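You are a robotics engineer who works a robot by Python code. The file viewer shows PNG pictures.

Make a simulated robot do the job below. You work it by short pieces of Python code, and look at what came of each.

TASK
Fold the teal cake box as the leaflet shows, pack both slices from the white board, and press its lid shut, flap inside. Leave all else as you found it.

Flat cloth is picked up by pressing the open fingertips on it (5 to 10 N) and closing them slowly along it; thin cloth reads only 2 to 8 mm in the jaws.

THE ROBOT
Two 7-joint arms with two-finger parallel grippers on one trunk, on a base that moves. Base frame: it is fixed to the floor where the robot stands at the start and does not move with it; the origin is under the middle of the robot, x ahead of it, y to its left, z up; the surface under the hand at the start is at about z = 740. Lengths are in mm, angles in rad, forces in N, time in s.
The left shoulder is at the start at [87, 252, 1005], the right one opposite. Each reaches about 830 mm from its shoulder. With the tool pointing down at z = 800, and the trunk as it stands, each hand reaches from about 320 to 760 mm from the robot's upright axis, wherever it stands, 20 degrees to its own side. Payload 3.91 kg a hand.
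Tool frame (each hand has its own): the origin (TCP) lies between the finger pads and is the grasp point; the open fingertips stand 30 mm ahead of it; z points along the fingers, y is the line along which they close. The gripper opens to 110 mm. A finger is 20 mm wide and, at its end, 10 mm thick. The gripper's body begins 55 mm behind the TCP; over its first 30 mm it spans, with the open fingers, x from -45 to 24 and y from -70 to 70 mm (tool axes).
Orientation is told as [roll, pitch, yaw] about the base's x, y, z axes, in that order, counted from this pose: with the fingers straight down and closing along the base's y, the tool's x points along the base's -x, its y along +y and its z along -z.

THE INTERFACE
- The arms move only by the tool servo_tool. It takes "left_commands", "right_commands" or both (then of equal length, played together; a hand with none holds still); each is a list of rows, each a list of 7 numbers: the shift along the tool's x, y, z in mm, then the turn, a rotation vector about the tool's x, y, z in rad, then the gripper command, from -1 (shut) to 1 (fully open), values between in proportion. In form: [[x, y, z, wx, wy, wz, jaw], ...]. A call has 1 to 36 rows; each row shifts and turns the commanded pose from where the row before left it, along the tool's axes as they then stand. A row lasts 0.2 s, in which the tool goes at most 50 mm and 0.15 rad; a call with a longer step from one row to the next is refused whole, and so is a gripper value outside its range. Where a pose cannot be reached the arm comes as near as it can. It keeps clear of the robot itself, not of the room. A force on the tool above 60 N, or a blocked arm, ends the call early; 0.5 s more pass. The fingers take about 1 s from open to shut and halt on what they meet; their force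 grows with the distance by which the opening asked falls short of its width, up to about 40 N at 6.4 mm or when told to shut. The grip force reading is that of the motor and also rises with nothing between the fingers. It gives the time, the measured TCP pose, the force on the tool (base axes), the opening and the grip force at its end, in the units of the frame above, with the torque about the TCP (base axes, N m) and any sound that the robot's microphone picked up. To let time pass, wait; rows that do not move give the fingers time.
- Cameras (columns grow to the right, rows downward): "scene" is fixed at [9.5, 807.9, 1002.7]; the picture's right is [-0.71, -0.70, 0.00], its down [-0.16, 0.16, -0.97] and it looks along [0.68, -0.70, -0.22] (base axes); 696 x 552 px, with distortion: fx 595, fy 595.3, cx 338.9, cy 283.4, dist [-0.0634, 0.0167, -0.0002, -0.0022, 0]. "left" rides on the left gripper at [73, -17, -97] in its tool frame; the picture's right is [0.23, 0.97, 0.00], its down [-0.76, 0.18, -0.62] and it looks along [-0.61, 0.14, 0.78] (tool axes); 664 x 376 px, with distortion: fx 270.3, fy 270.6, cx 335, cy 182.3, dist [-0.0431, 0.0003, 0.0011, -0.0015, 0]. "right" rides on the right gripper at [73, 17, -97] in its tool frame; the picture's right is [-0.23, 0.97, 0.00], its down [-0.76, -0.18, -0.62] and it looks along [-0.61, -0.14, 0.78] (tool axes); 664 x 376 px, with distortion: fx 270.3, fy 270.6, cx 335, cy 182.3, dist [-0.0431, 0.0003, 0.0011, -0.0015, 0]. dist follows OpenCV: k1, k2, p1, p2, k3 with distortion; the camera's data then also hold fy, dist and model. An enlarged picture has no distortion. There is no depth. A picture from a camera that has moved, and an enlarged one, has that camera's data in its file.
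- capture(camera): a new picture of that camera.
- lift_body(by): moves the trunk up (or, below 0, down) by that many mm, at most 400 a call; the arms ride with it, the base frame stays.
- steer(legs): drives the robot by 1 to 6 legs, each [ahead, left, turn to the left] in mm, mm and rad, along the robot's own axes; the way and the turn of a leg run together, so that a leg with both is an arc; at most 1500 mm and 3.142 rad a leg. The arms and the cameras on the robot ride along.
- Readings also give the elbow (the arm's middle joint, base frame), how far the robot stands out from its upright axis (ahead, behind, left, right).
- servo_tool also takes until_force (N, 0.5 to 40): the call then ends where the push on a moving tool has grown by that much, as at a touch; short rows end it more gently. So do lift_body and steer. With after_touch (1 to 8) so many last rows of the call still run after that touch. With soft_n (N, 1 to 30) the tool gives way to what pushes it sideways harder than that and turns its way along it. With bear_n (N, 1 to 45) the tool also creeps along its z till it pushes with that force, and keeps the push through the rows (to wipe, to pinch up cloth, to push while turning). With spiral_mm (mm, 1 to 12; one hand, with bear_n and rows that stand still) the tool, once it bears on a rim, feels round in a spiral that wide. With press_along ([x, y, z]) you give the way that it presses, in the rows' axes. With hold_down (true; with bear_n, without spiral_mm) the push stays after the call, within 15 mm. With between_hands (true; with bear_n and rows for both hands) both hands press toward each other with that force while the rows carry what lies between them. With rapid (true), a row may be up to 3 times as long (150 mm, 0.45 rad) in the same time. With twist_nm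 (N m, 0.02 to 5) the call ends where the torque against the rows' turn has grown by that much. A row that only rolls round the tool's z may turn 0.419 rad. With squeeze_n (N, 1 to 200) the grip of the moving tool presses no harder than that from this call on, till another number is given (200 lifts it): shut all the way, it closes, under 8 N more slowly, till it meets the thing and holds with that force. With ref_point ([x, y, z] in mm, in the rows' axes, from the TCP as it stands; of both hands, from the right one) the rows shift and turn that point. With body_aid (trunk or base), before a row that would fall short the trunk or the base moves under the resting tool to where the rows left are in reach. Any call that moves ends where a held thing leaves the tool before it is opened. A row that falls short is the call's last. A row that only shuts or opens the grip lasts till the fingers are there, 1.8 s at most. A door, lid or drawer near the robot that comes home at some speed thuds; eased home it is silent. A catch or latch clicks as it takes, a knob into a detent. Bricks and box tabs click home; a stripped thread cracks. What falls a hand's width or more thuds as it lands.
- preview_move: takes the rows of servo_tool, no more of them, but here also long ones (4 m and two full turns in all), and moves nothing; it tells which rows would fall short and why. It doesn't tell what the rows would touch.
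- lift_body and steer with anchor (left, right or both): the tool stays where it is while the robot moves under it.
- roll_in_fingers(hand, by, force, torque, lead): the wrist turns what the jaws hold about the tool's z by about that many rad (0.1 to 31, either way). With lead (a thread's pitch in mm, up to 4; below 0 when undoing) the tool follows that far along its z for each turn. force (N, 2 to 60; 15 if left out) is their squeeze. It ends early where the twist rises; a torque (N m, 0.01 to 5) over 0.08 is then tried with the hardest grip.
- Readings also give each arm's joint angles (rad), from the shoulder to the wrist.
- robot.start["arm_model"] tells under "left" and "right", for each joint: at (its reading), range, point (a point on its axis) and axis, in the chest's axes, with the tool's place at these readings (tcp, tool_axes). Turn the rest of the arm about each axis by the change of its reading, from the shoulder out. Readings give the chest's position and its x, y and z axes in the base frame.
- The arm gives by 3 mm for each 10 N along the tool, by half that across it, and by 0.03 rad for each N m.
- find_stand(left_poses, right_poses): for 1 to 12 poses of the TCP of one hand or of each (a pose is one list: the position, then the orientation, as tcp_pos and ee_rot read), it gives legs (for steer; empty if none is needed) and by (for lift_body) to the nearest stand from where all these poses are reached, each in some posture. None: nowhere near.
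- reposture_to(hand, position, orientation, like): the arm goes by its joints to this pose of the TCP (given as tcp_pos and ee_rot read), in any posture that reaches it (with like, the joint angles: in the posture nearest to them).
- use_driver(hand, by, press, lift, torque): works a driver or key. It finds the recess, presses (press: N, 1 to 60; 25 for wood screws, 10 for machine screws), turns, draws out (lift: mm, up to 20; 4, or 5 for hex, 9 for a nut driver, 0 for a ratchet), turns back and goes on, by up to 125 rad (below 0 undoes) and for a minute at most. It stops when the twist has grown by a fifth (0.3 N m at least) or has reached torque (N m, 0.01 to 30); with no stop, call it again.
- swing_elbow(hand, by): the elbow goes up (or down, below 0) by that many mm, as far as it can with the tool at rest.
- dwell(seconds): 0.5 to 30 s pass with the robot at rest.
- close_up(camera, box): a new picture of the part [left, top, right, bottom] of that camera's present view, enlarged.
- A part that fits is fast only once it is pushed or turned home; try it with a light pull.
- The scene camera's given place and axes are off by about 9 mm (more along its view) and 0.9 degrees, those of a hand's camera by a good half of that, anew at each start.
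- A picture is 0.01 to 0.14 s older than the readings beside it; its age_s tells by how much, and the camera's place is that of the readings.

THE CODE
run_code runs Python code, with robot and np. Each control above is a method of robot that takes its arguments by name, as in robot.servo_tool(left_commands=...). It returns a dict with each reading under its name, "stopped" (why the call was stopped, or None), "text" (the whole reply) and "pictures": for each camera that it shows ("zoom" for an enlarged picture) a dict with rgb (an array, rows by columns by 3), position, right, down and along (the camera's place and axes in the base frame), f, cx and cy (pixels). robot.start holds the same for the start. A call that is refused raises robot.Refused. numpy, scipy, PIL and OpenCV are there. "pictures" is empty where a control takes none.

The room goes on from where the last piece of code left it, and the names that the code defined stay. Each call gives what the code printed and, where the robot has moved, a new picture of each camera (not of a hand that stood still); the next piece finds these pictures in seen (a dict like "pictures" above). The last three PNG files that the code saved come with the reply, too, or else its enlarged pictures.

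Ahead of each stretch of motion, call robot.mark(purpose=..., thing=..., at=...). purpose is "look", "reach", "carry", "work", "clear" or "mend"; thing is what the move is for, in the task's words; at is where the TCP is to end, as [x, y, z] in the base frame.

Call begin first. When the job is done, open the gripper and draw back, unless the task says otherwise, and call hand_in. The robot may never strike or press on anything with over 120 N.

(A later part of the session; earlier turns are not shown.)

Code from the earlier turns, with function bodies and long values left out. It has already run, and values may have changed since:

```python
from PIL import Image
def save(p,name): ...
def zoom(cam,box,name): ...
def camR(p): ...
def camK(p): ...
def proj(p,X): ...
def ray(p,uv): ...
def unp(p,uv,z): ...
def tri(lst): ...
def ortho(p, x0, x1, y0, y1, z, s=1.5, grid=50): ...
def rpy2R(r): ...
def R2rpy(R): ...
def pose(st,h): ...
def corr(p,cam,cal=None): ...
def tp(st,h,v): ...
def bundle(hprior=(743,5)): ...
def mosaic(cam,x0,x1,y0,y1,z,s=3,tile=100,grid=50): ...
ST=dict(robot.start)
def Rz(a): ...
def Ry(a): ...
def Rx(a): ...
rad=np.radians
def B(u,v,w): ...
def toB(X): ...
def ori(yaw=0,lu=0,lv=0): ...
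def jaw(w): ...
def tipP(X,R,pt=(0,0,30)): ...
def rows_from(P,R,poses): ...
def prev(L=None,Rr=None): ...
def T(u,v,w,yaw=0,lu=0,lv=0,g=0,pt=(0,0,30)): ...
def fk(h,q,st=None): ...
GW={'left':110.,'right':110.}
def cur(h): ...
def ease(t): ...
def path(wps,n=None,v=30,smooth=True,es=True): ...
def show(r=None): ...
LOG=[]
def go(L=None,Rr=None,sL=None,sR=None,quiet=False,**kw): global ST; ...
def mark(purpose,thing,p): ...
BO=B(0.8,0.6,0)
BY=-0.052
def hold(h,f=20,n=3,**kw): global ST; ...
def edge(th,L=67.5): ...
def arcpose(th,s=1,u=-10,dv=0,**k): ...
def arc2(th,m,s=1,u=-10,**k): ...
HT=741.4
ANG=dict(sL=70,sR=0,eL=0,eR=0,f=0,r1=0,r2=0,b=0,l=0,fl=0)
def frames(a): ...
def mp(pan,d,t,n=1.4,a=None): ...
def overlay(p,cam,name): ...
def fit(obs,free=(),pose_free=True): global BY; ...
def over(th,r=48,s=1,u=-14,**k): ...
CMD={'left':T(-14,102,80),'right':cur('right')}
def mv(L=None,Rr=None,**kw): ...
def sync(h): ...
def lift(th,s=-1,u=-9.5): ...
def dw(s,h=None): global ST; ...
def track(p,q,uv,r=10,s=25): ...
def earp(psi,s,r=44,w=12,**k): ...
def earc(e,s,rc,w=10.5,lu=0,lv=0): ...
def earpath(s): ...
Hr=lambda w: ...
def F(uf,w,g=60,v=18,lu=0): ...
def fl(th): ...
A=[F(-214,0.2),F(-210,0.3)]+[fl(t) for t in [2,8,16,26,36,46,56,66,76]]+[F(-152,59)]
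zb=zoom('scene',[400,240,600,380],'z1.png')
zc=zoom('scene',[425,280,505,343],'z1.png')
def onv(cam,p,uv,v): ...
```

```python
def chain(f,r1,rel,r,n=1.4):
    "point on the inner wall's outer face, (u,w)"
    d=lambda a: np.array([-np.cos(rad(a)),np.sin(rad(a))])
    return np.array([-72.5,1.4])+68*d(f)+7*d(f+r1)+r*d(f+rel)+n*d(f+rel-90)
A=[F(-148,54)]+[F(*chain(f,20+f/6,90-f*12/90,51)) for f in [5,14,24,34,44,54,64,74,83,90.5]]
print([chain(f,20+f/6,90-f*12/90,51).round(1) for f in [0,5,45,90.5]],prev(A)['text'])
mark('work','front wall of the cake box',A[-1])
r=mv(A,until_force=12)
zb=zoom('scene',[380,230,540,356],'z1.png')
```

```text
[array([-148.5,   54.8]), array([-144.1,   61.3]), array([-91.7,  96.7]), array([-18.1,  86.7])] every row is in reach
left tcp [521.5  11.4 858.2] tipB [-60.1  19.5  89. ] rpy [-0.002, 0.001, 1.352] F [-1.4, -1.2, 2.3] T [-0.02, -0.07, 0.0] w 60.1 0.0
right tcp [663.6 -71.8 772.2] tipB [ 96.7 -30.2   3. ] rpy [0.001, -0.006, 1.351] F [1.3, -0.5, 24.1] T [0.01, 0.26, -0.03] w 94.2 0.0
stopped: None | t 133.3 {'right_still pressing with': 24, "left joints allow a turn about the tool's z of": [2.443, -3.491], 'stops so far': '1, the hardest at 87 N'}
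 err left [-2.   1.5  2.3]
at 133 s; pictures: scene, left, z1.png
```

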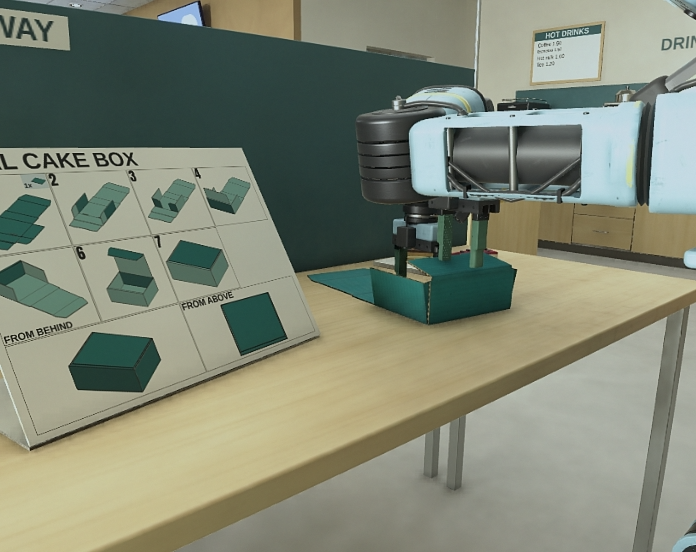

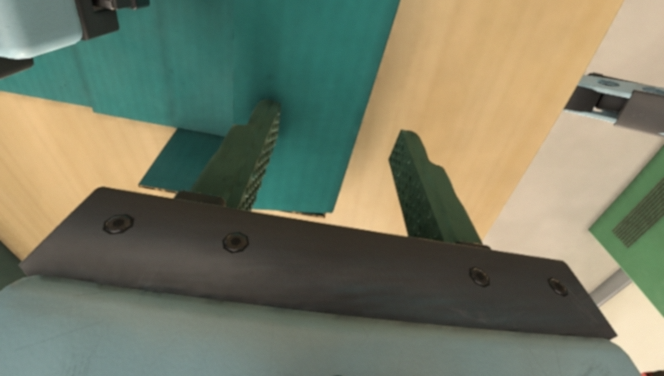

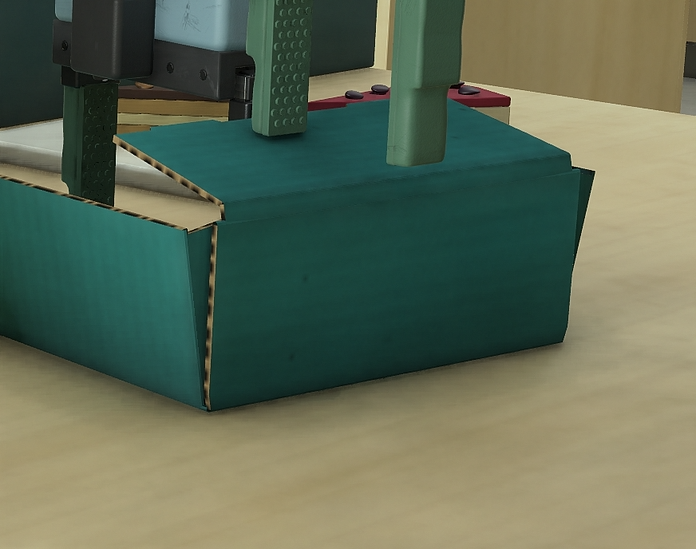

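```python
for n,uv,v in [('tip',(115,140),86.5),('r2',(221,206),86.5),('r1',(215,224),92.5),('O',(208,407),91)]: print(n,onv('scene',zb,uv,v))
def Fp(p,g,**k): return F(p[0]+10,p[1],g,**k)
print(sync('left'))
A=[Fp((-29.5,82),56),Fp((-29,77),52)]+[Fp(chain(90,r1,rel,40.5),g) for r1,rel,g in [(28,100,48),(31,110,48),(35,120,44),(39,129,41),(43,138,37)]]
mark('work','inner front wall of the cake box',A[-1])
r=mv(A,until_force=12,squeeze_n=12)
zb=zoom('scene',[380,230,540,356],'z1.png')
```

```text
tip [-6.9 86.5 88.6]
r2 [-67.1  86.5  74.5]
r1 [-71.1  92.5  69.4]
O [-69.5  91.    1.4]
[-59.8  19.9  87.8]
left tcp [528.    8.4 846.3] tipB [-52.9  18.1  77.1] rpy [-0.009, -0.002, 1.354] F [1.7, 1.1, 3.9] T [0.01, -0.13, 0.08] w 45.4 0.5
right tcp [663.6 -71.7 772.2] tipB [ 96.7 -30.2   3. ] rpy [0.001, -0.004, 1.351] F [1.1, -1.5, 23.1] T [-0.06, 0.22, 0.0] w 94.2 0.0
stopped: stopped in row 5 (left hand): the force on the tool changed by as much as was asked; the commanded pose now lies on the row's line, as far along as the tool got | t 135.0 {'right_still pressing with': 24, "left joints allow a turn about the tool's z of": [2.443, -0.175], 'stops so far': '1, the hardest at 87 N', 'stopped in row 5 (left hand)': "the force on the tool changed by as much as was asked; the commanded pose now lies on the row's line, as far along as the tool got"}
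at 135 s; pictures: scene, left, z1.png
```

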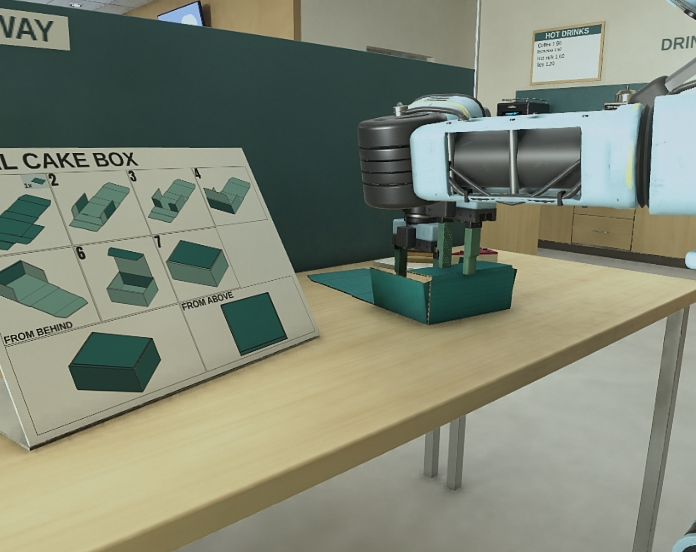

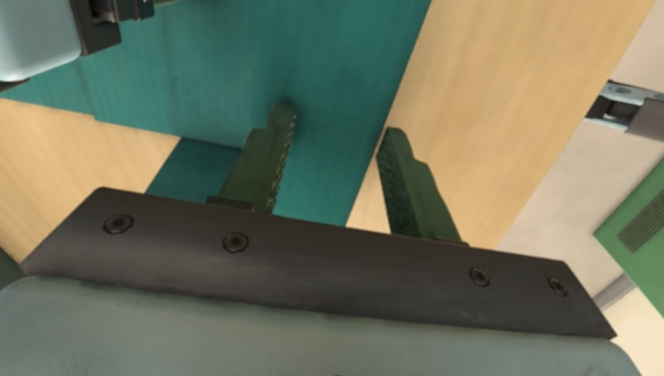

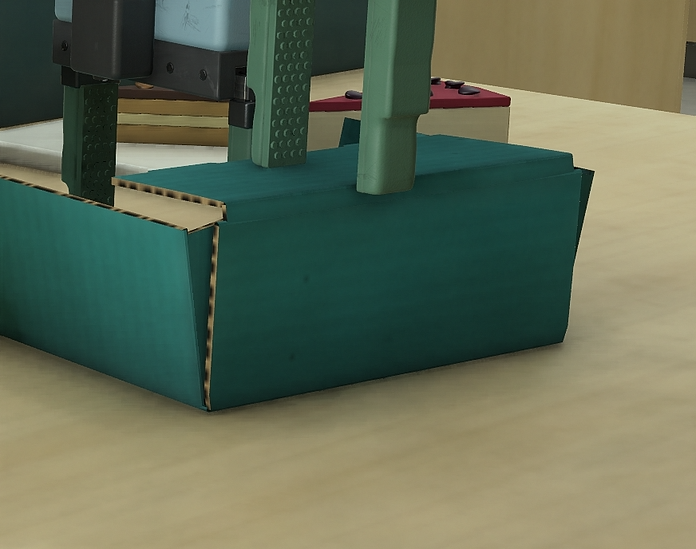

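```python
za=zoom('left',[310,90,450,235],'z1.png')
zc=zoom('scene',[415,255,485,310],'z2.png')
for uv in [(430,2),(386,125),(347,222)]: print([toB(unp(corr(seen['left'],'left'),uv,BO[2]+w)).round(1) for w in (69.5,75)])
print(ST['text'])
```

```text
[array([-75.2, -43.6,  69.5]), array([-73.6, -43.7,  75. ])]
[array([-76.5,  14. ,  69.5]), array([-74.8,  11.6,  75. ])]
[array([-75.6,  92.1,  69.5]), array([-74. ,  86.4,  75. ])]
clock: 135.0
left_tcp_pos: [528.0, 8.4, 846.3]
left_ee_rot: [-0.009, -0.002, 1.354]
left_force: [1.7, 1.1, 3.9]
left_wrist_torque: [0.01, -0.13, 0.08]
left_gripper_width: 45.4
left_finger_force: 0.5
left_joint angles: [2.133, 0.211, -1.415, 1.515, -1.641, 1.709, -0.492]
left_elbow: [416.4, 292.5, 991.8]
right_tcp_pos: [663.6, -71.7, 772.2]
right_ee_rot: [0.001, -0.004, 1.351]
right_force: [1.1, -1.5, 23.1]
right_still pressing with: 24
right_wrist_torque: [-0.06, 0.22, 0.0]
right_gripper_width: 94.2
right_finger_force: 0.0
right_joint angles: [2.054, 0.105, -1.436, 0.85, 1.395, -1.571, -0.614]
right_elbow: [418.0, -257.7, 966.6]
left joints allow a turn about the tool's z of: [2.443, -0.175]
trunk travel left (down, up): [-266.0, 248.0]
robot x, y, heading: [-0.8, -2.6, 0.004]
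stands out: [727.0, 321.0, 358.0, 330.0]
chest position: [68.5, -0.4, 1018.1]
chest axes: [[0.8165, -0.0002, -0.5774], [0.0, 1.0, -0.0002], [0.5774, 0.0002, 0.8165]]
stops so far: 1, the hardest at 87 N
stopped in row 5 (left hand): the force on the tool changed by as much as was asked; the commanded pose now lies on the row's line, as far along as the tool got
at 135 s; pictures: z1.png, z2.png
```

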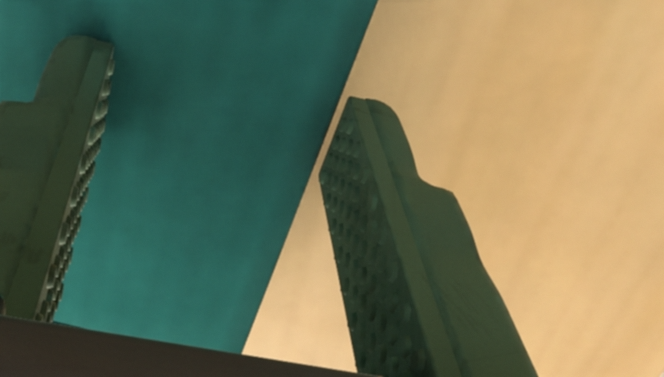

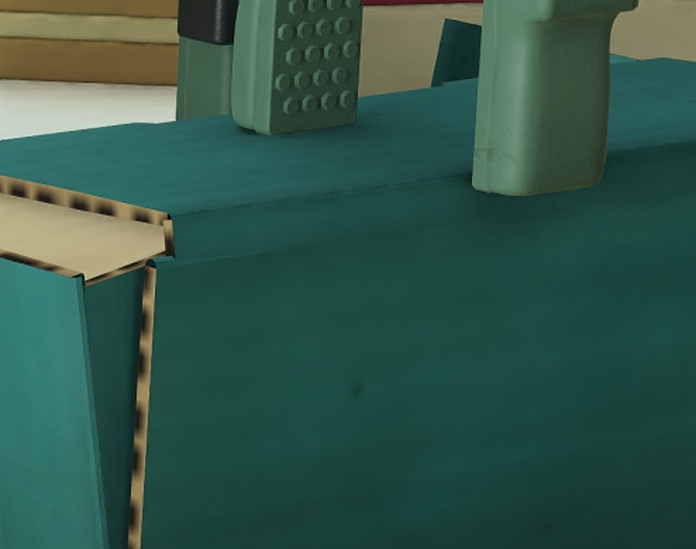

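```python
print(sync('left'))
A=[Fp((-30,76),50),Fp((-30,75),55)]+[Fp(chain(90,r1,rel,41.5),g) for r1,rel,g in [(10,100,55),(15,110,55),(20,120,51),(25,128,46)]]
mark('work','inner front wall of the cake box',A[-1])
r=mv(A,until_force=12)
zb=zoom('scene',[380,230,540,356],'z1.png')
zc=zoom('scene',[400,255,470,310],'z2.png')
```

```text
[-53.3  17.6  75.2]
left tcp [525.9   8.3 842.3] tipB [-54.9  17.3  73.1] rpy [-0.011, 0.006, 1.346] F [3.1, -0.5, 4.4] T [-0.02, -0.15, -0.01] w 51.3 1.8
right tcp [663.6 -71.7 772.2] tipB [ 96.7 -30.1   3. ] rpy [0.001, -0.006, 1.351] F [0.4, -1.0, 24.9] T [-0.01, 0.19, 0.0] w 94.2 0.0
stopped: stopped in row 5 (left hand): the force on the tool changed by as much as was asked; the commanded pose now lies on the row's line, as far along as the tool got | t 136.7 {'right_still pressing with': 24, "left joints allow a turn about the tool's z of": [2.443, -0.175], 'stops so far': '1, the hardest at 87 N', 'stopped in row 5 (left hand)': "the force on the tool changed by as much as was asked; the commanded pose now lies on the row's line, as far along as the tool got"}
at 137 s; pictures: scene, left, z1.png, z2.png
```

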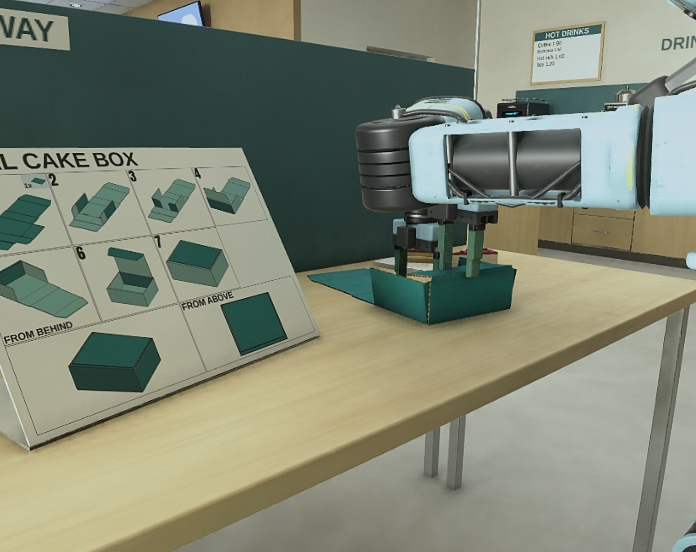

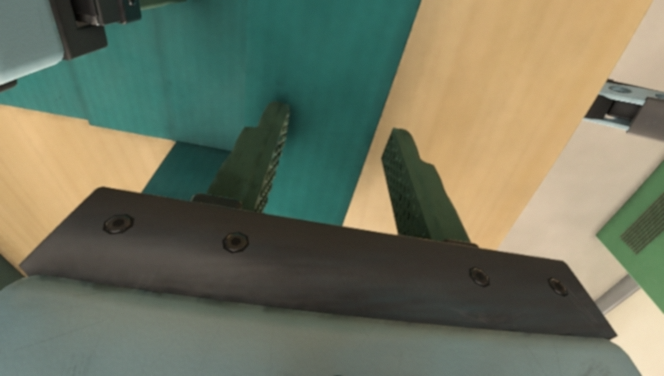

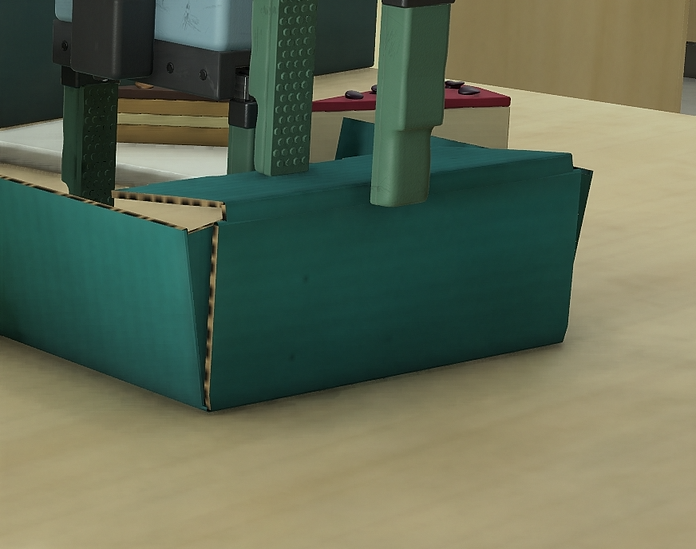

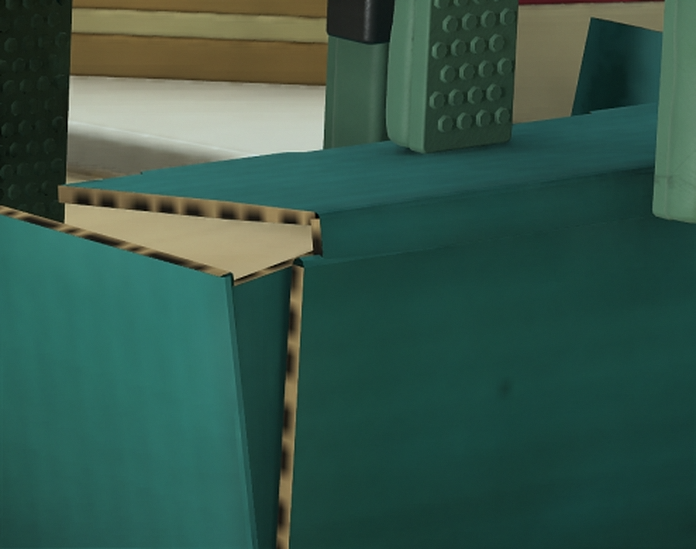

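```python
za=zoom('scene',[490,250,550,297],'z1.png')
dw(8,'left')
za2=zoom('scene',[490,250,550,297],'z2.png'); zc2=zoom('scene',[400,255,470,310],'z3.png')
print(track(zc,zc2,(230,277)))
Image.fromarray(np.hstack([za['rgb'][:,:420],za2['rgb'][:,:420]])).save('z1.png')
pr=robot.capture(camera='right')['pictures']['right']; save(pr,'z2.png')
zr=zoom('right',[500,0,664,330],'z3.png')
```

```text
dwell 144.7 {'left_force': [1.1, -1.0, 2.5], 'left_mean force': [1.41, -1.05, 3.12]} []
((230, 277), 1.0)
at 145 s; pictures: scene, z1.png, z2.png, z3.png
```

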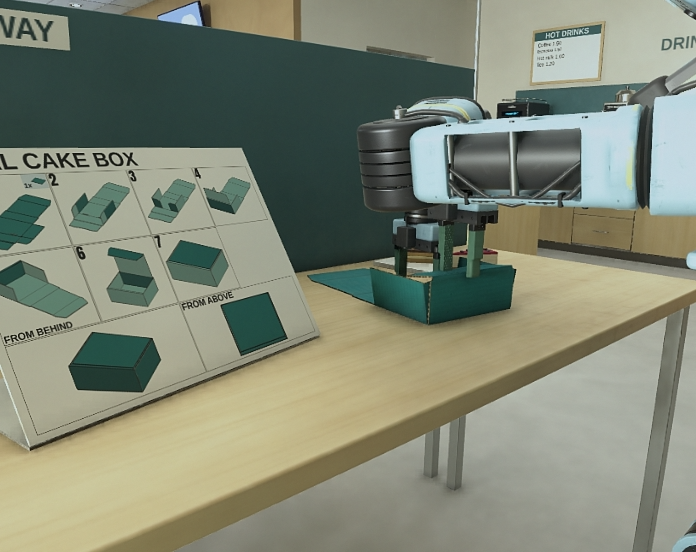

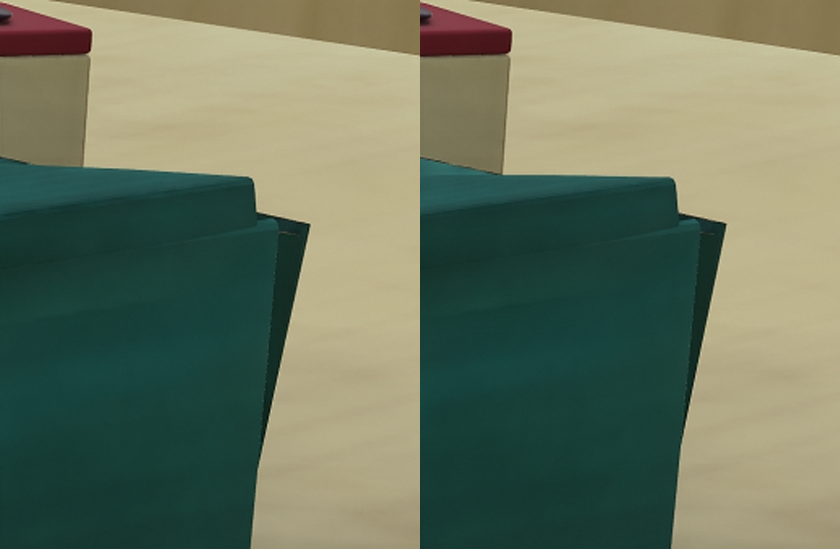

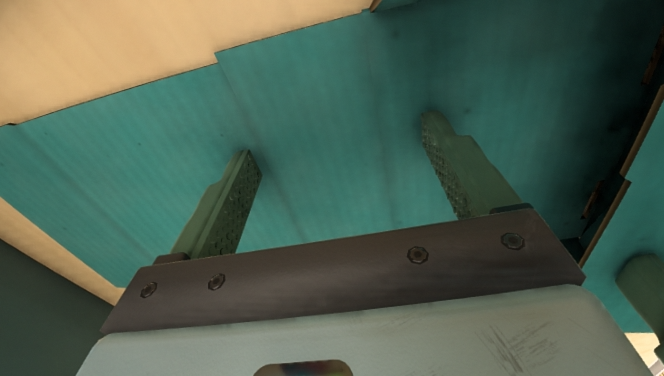

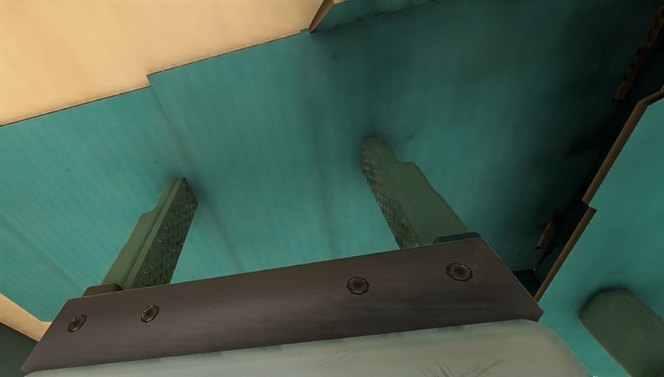

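```python
mark('work','inner front wall of the cake box',cur('left'))
r=hold('left',8,n=5)
def walls():
    z=robot.close_up(camera='scene',box=[400,235,530,338])['pictures']['zoom']; return z
W=[walls()]
for k in range(2):
    dw(3,'left'); W.append(walls()); print(toB(cur('left')[0]).round(1))
Image.fromarray(np.vstack([w['rgb'][110:330] for w in W])).save('z1.png')
```

```text
left tcp [525.2   9.9 839. ] tipB [-56.3  18.8  69.8] rpy [0.003, 0.003, 1.343] F [1.6, -1.9, 5.4] T [-0.06, -0.19, 0.0] w 46.0 0.9
right tcp [663.6 -71.7 772.2] tipB [ 96.7 -30.1   3. ] rpy [0.001, -0.006, 1.351] F [0.0, -1.5, 23.9] T [-0.03, 0.23, -0.01] w 94.2 0.2
stopped: None | t 146.2 {'left_mean force': [2.25, -0.6, 6.05], 'left_still pressing with': 8, 'right_mean force': [0.85, -0.91, 24.07], 'right_still pressing with': 24, "left joints allow a turn about the tool's z of": [2.443, -0.175], 'stops so far': '1, the hardest at 87 N'}
dwell 149.2 {'left_force': [1.8, 0.4, 6.6], 'left_mean force': [1.44, -0.43, 6.29]} []
[-56.   17.5  94.2]
dwell 152.2 {'left_force': [0.8, -1.1, 7.9], 'left_mean force': [0.33, 0.46, 6.98]} []
[-56.9  17.2  91.1]
at 152 s; pictures: scene, left, z1.png
```

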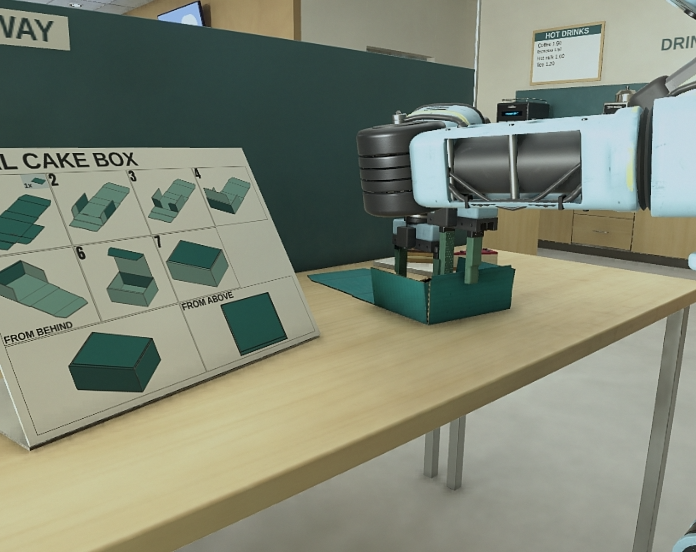

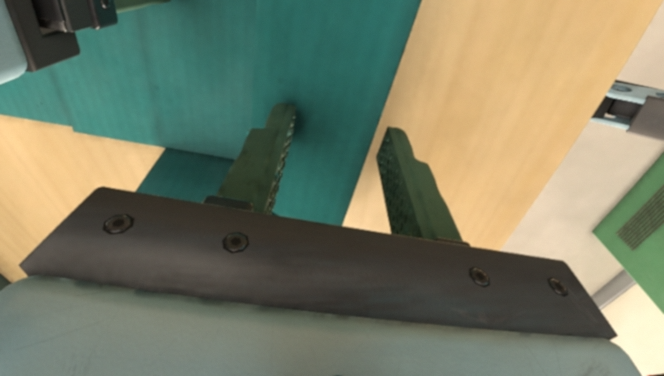

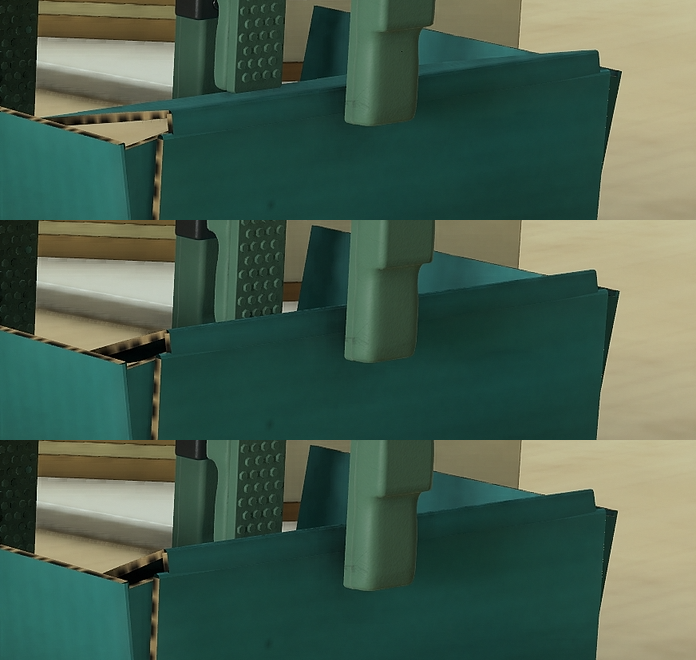

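```python
def lstate():
    P,R,_=cur('left'); t=toB(P+R@[0,0,30]); g=ST['left_gripper_width']
    Fb=Rz(BY).T@np.array(ST.get('left_mean force',ST['left_force']))
    pu=t[0]+g/2; be=np.degrees(np.arctan2(76-t[2],pu+71))
    return dict(pu=pu,near=t[0]-g/2,w=t[2],g=g,be=be,Fu=Fb[0],Fw=Fb[2],r=np.hypot(76-t[2],pu+71))
def rel(h,du,dv,dw_,g,n,**kw):
    global ST
    R=cur(h)[1]; d=R.T@Rz(BY)@np.array([du,dv,dw_])/n
    r=robot.servo_tool(**{h+'_commands':[[*map(float,d),0,0,0,jaw(g)]]*n},**kw); ST=r; LOG.append(r); GW[h]=g; return r
def ps(s): print({k:round(float(v),1) for k,v in s.items()},ST['clock'],ST['stopped'],[l for l in ST['text'].split('\n') if 'sound' in l or 'hear' in l or 'click' in l])
W=[];dwl=3
mark('work','inner front wall of the cake box',Fp((-44,45),33))
for k in range(4):
    s=lstate(); g=GW['left']
    du=-np.tan(rad(s['be']))*dwl+0.3*s['Fu']
    if s['near']+du<-78.5: g-=3; du+=1.5
    r=rel('left',du,0,0,g,15,bear_n=float(9.5/np.cos(rad(s['be']))),hold_down=True)
    s2=lstate(); dwl=max(0,s['w']-s2['w']); ps(s2); W.append(walls())
    if r['stopped'] or s2['be']>48: break
Image.fromarray(np.vstack([w['rgb'][110:330] for w in W])).save('z1.png')
```

```text
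{'pu': -35.6, 'near': -78.5, 'w': 56.9, 'g': 42.9, 'be': 28.3, 'Fu': 0.5, 'Fw': 8.8, 'r': 40.2} 155.6 None []
{'pu': -36.6, 'near': -76.6, 'w': 50.6, 'g': 40.0, 'be': 36.4, 'Fu': 1.1, 'Fw': 9.4, 'r': 42.8} 158.8 None []
{'pu': -39.3, 'near': -77.0, 'w': 46.4, 'g': 37.7, 'be': 43.1, 'Fu': 4.6, 'Fw': 9.0, 'r': 43.4} 161.9 None []
{'pu': -41.7, 'near': -77.0, 'w': 34.1, 'g': 35.3, 'be': 55.0, 'Fu': 4.8, 'Fw': 8.0, 'r': 51.1} 165.4 None []
at 165 s; pictures: scene, left, z1.png
```

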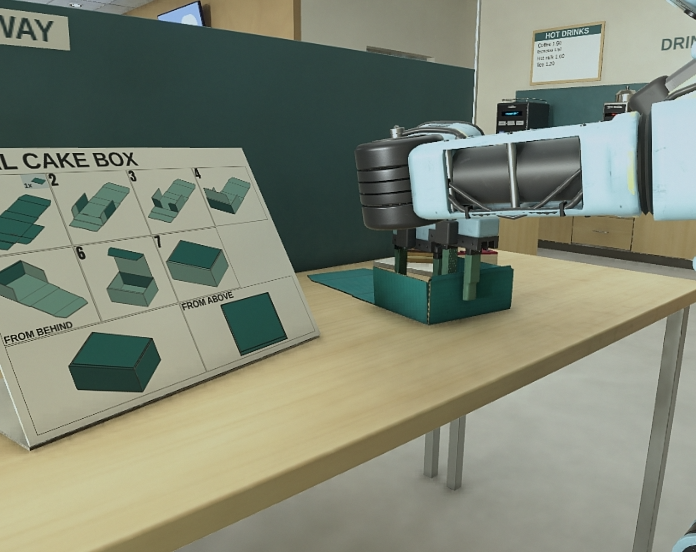

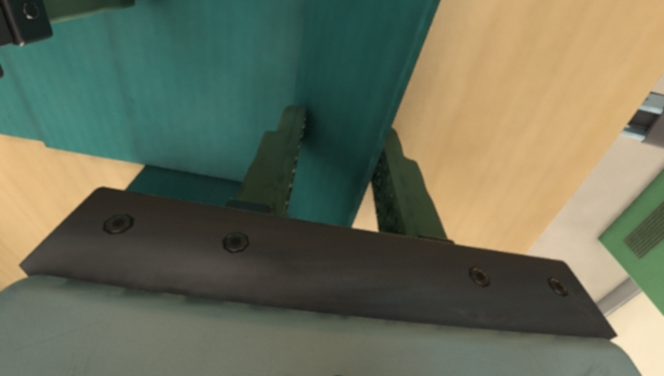

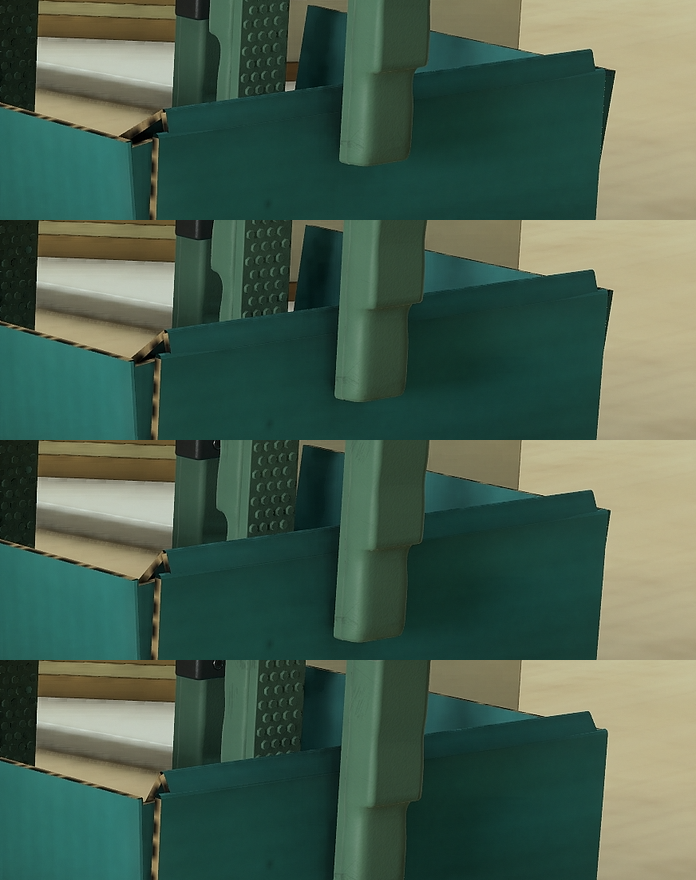

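```python
dw(0.5,'left'); s=lstate(); ps(s)
W=[walls()]
mark('work','inner front wall of the cake box',Fp((-64,28),10))
for k in range(3):
    s=lstate(); g=s['g']-4.5
    du=(-75.5+g/2)-(s['near']+s['g']/2)
    r=rel('left',du,0,1.0 if k==0 else -1.2,g,5,squeeze_n=14)
    ps(lstate()); print(ST['left_finger_force']); W.append(walls())
    if r['stopped']: break
Image.fromarray(np.vstack([w['rgb'][110:330] for w in W])).save('z1.png')
```

```text
dwell 166.0 {'left_force': [4.5, -1.5, 8.9], 'left_mean force': [3.95, -1.09, 7.84]} []
{'pu': -41.9, 'near': -77.5, 'w': 32.2, 'g': 35.6, 'be': 56.4, 'Fu': 4.1, 'Fw': 7.8, 'r': 52.6} 166.0 None []
{'pu': -43.7, 'near': -74.5, 'w': 30.1, 'g': 30.8, 'be': 59.3, 'Fu': 5.0, 'Fw': 4.5, 'r': 53.4} 167.2 None []
2.6
{'pu': -50.0, 'near': -75.9, 'w': 26.6, 'g': 25.9, 'be': 67.0, 'Fu': 5.5, 'Fw': -0.8, 'r': 53.7} 169.1 None []
2.4
{'pu': -54.4, 'near': -75.9, 'w': 26.0, 'g': 21.5, 'be': 71.6, 'Fu': 6.7, 'Fw': -1.2, 'r': 52.7} 170.6 None []
3.2
at 171 s; pictures: scene, left, z1.png
```

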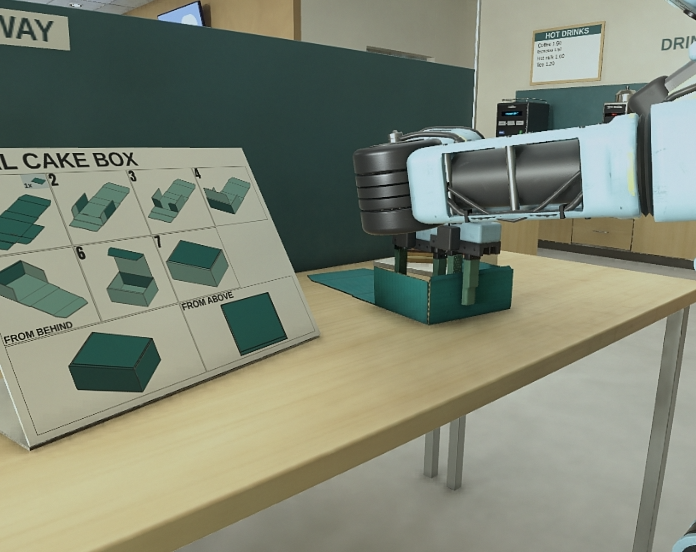

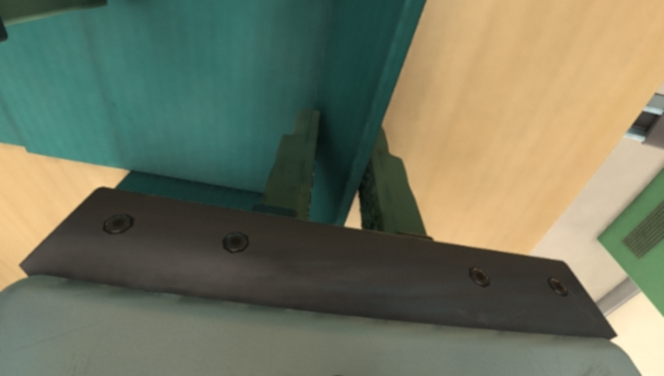

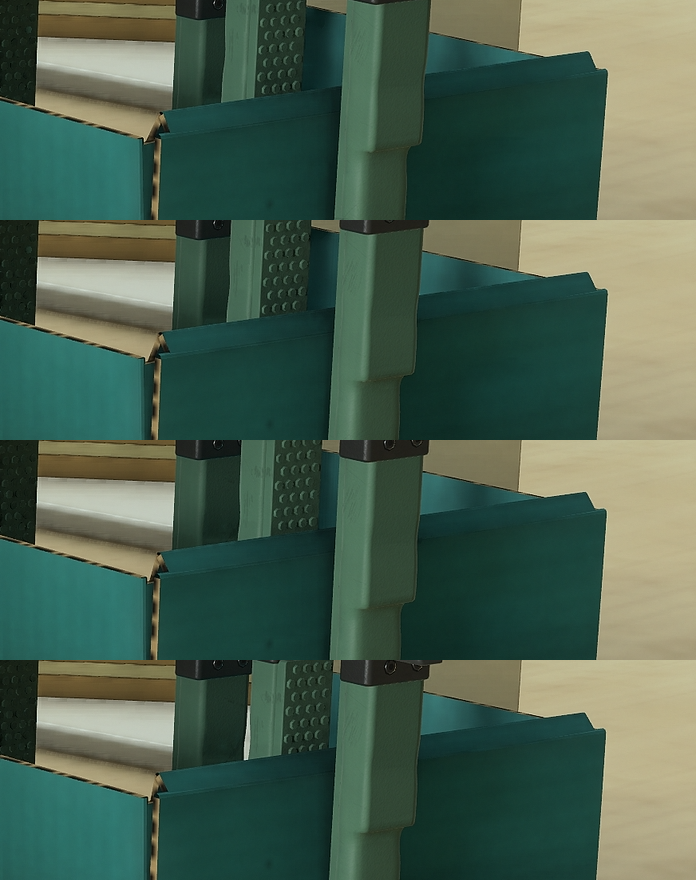

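```python
W=[]
for g in [17,12.5]:
    s=lstate(); du=(-75+g/2)-(s['near']+s['g']/2)
    r=rel('left',du,0,-1.5,g,5)
    ps(lstate()); print(ST['left_finger_force']); W.append(walls())
    if r['stopped']: break
s=lstate(); du=(-74.5+4.5)-(s['near']+s['g']/2)
r=rel('left',du,0,-2,0,6,squeeze_n=16); ps(lstate()); W.append(walls())
print(ST['text'])
Image.fromarray(np.vstack([w['rgb'][110:330] for w in W])).save('z1.png')
zr=zoom('right',[440,20,664,147],'z2.png')
```

```text
{'pu': -58.8, 'near': -75.6, 'w': 25.6, 'g': 16.8, 'be': 76.4, 'Fu': 4.6, 'Fw': 1.9, 'r': 51.9} 172.1 None []
2.8
{'pu': -60.7, 'near': -73.7, 'w': 23.9, 'g': 13.0, 'be': 78.8, 'Fu': 3.3, 'Fw': 0.7, 'r': 53.1} 173.9 stopped in row 5 (left hand): the held thing left the tool; the commanded pose is now the measured one []
2.0
{'pu': -64.5, 'near': -73.3, 'w': 22.9, 'g': 8.8, 'be': 83.0, 'Fu': 6.2, 'Fw': 2.9, 'r': 53.5} 175.9 None []
clock: 175.9
left_tcp_pos: [512.4, 10.8, 792.1]
left_ee_rot: [-0.001, 0.002, 1.349]
left_force: [5.8, -2.3, 2.9]
left_wrist_torque: [-0.02, 0.09, 0.04]
left_gripper_width: 8.8
left_finger_force: 13.5
left_joint angles: [2.046, 0.246, -1.464, 1.593, -1.705, 1.642, -0.459]
left_elbow: [415.0, 304.3, 962.9]
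right_tcp_pos: [663.4, -71.6, 772.2]
right_ee_rot: [0.001, -0.004, 1.351]
right_force: [-0.9, -1.5, 24.2]
right_still pressing with: 24
right_wrist_torque: [-0.07, 0.21, -0.03]
right_gripper_width: 94.2
right_finger_force: 0.0
right_joint angles: [2.054, 0.105, -1.436, 0.853, 1.395, -1.571, -0.613]
right_elbow: [417.3, -259.8, 968.0]
left joints allow a turn about the tool's z of: [2.443, -3.491]
trunk travel left (down, up): [-266.0, 248.0]
robot x, y, heading: [-0.8, -2.6, 0.004]
stands out: [727.0, 321.0, 366.0, 331.0]
chest position: [68.9, -0.7, 1018.1]
chest axes: [[0.8163, 0.0, -0.5776], [0.0001, 1.0, 0.0001], [0.5776, -0.0001, 0.8163]]
stops so far: 1, the hardest at 87 N
at 176 s; pictures: scene, left, z1.png, z2.png
```

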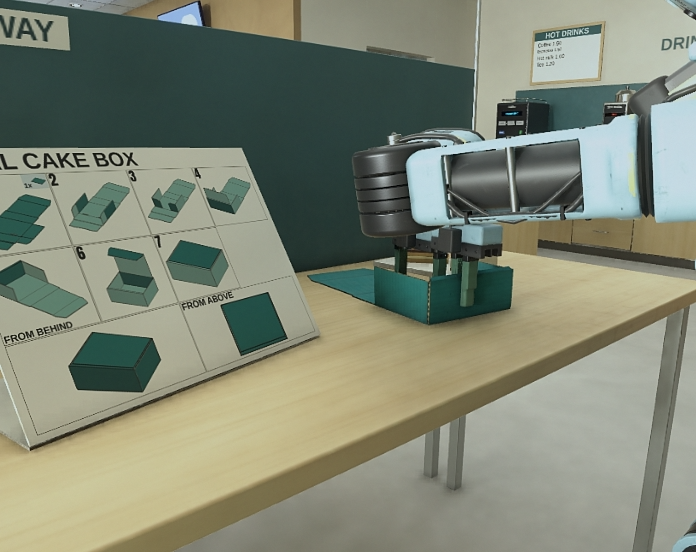

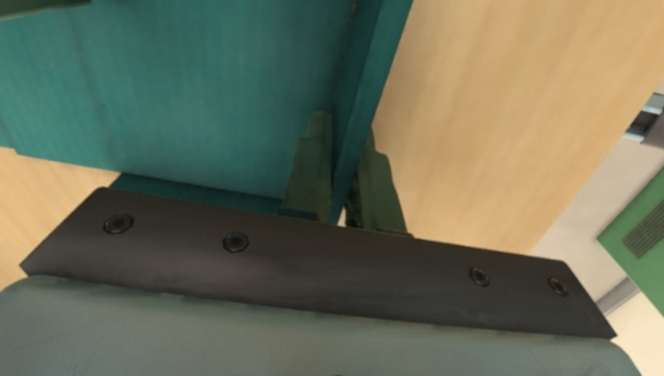

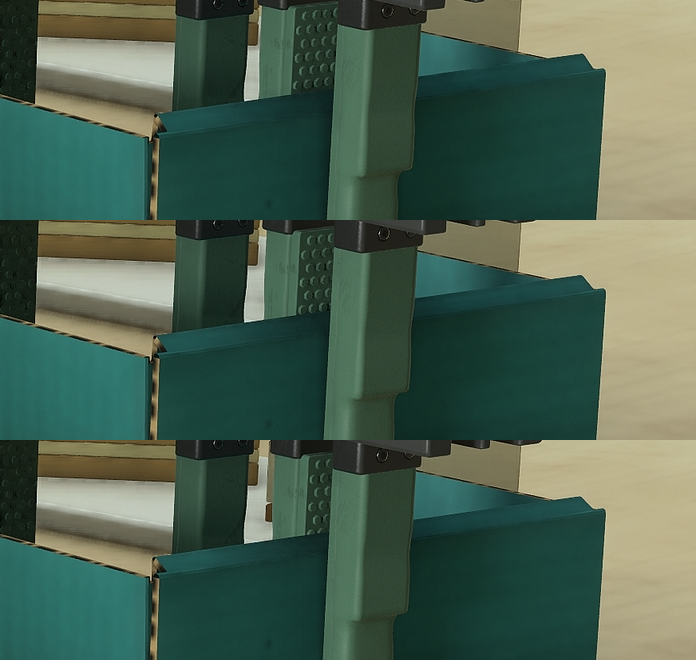

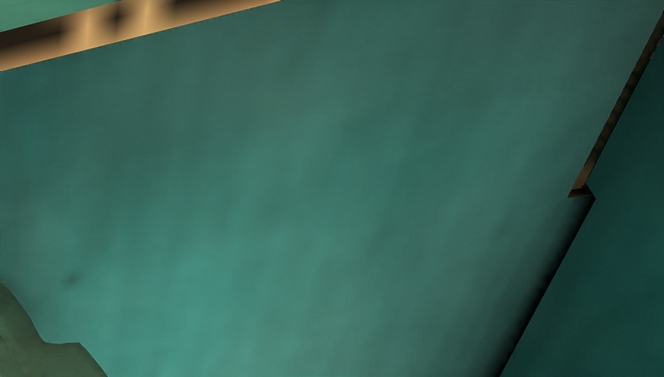

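```python
mark('work','inner front wall of the cake box',Fp((-64.5,18),9))
r=rel('left',1,0,-14,0,8,until_force=35); ps(lstate()); print(ST['text'])
W=[W[-1],walls()]
Image.fromarray(np.vstack([w['rgb'][110:330] for w in W])).save('z1.png')
zr=zoom('right',[440,20,664,147],'z2.png')
```

```text
{'pu': -65.1, 'near': -74.0, 'w': 16.8, 'g': 8.9, 'be': 84.3, 'Fu': 4.6, 'Fw': 16.9, 'r': 59.5} 177.9 None []
clock: 177.9
left_tcp_pos: [511.8, 11.2, 786.0]
left_ee_rot: [-0.001, 0.004, 1.346]
left_force: [4.6, -0.6, 16.9]
left_wrist_torque: [-0.04, 0.21, 0.14]
left_gripper_width: 8.9
left_finger_force: 14.4
left_joint angles: [2.033, 0.244, -1.47, 1.587, -1.714, 1.632, -0.466]
left_elbow: [413.5, 305.3, 958.4]
right_tcp_pos: [663.3, -71.6, 772.2]
right_ee_rot: [0.001, -0.006, 1.351]
right_force: [0.8, -1.0, 23.3]
right_still pressing with: 24
right_wrist_torque: [-0.02, 0.22, 0.01]
right_gripper_width: 94.2
right_finger_force: 0.0
right_joint angles: [2.054, 0.105, -1.436, 0.848, 1.395, -1.569, -0.616]
right_elbow: [417.9, -258.7, 966.7]
left joints allow a turn about the tool's z of: [2.443, -3.491]
trunk travel left (down, up): [-266.0, 248.0]
robot x, y, heading: [-0.8, -2.6, 0.004]
stands out: [727.0, 321.0, 366.0, 330.0]
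chest position: [67.6, -0.4, 1018.7]
chest axes: [[0.8168, -0.0001, -0.577], [0.0, 1.0, -0.0001], [0.577, 0.0001, 0.8168]]
stops so far: 1, the hardest at 87 N
at 178 s; pictures: scene, left, z1.png, z2.png
```

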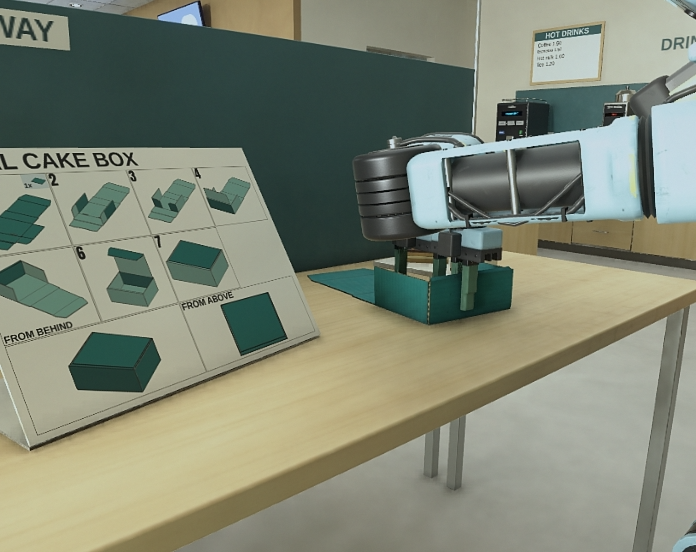

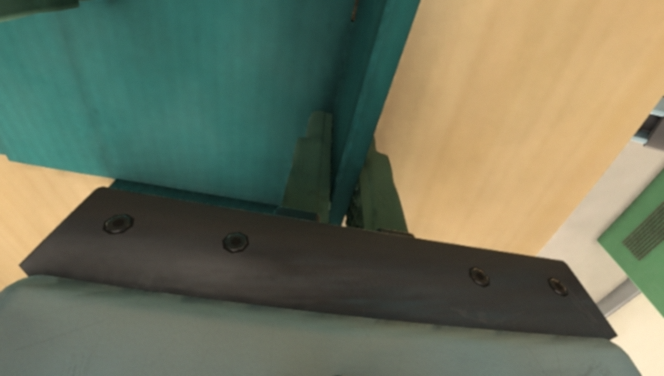

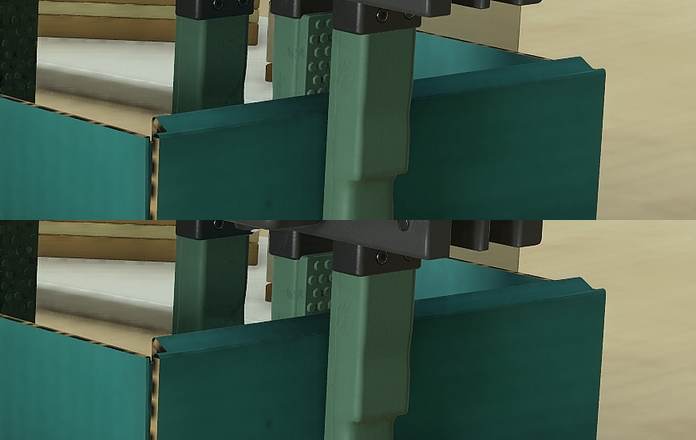

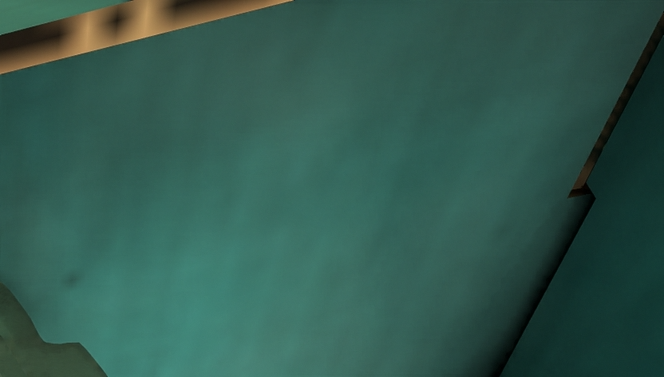

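```python
print(sync('right'))
def Pr(u,v,w,lv=-45,g=0): return T(u,v,w,yaw=90,lv=lv,g=g,pt=(10,0,30))
Rr=path([CMD['right'],T(96.5,-30.5,18,yaw=90,g=95),Pr(92,-46,55,-12,50),Pr(70,-66,86,-30,10),Pr(25,-78,90),Pr(-67.5,-76,83)],n=15)
print(prev(None,Rr)['text'], np.linalg.norm(np.array(rows_from(*CMD['right'][:2],Rr))[:,3:6],axis=1).max())
print(toB(Rr[-1][0]+Rr[-1][1]@[-45,0,-55]).round(),toB(Rr[-1][0]+Rr[-1][1]@[-10,0,30]).round(),toB(tp(ST,'left',[81,-19,-107])).round())
```

```text
[ 96.1 -29.8  -8.7]
every row is in reach 0.1012389108100257
[-68. -97. 182.] [-68. -62.  97.] [-51. -63. 154.]
at 178 s; pictures: scene
```

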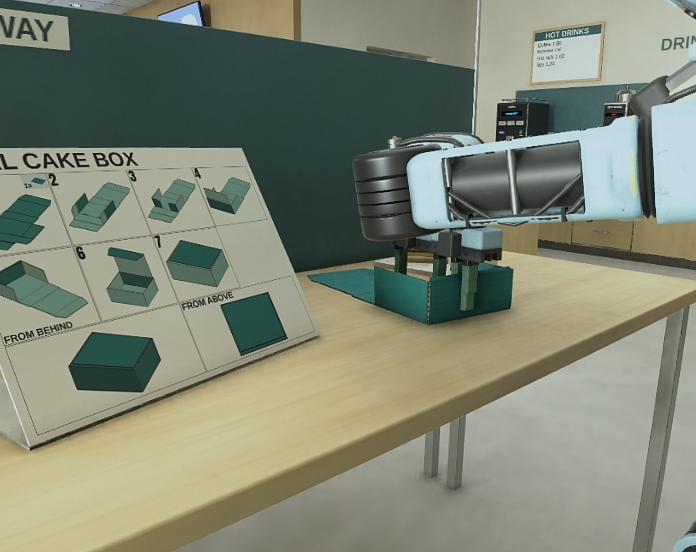

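```python
mark('reach','top of the inner front wall',Rr[-1])
r=mv(None,Rr)
save(walls(),'z1.png')
```

```text
left tcp [513.   11.2 784.4] tipB [-68.4  17.4  15.2] rpy [-0.001, 0.002, 1.342] F [-0.4, 1.0, 16.0] T [-0.06, 0.04, 0.12] w 8.5 13.9
right tcp [491.5 -92.7 847.8] tipB [-66.5 -67.6  87.2] rpy [-0.003, -0.777, 1.349] F [-0.1, -0.3, -1.0] T [-0.01, 0.0, 0.01] w 0.0 30.9
stopped: None | t 181.9 {"right joints allow a turn about the tool's z of": [3.142, -2.618], 'stops so far': '1, the hardest at 87 N'}
 err right [ 1.   1.5 -2.7]
at 182 s; pictures: scene, right, z1.png
```

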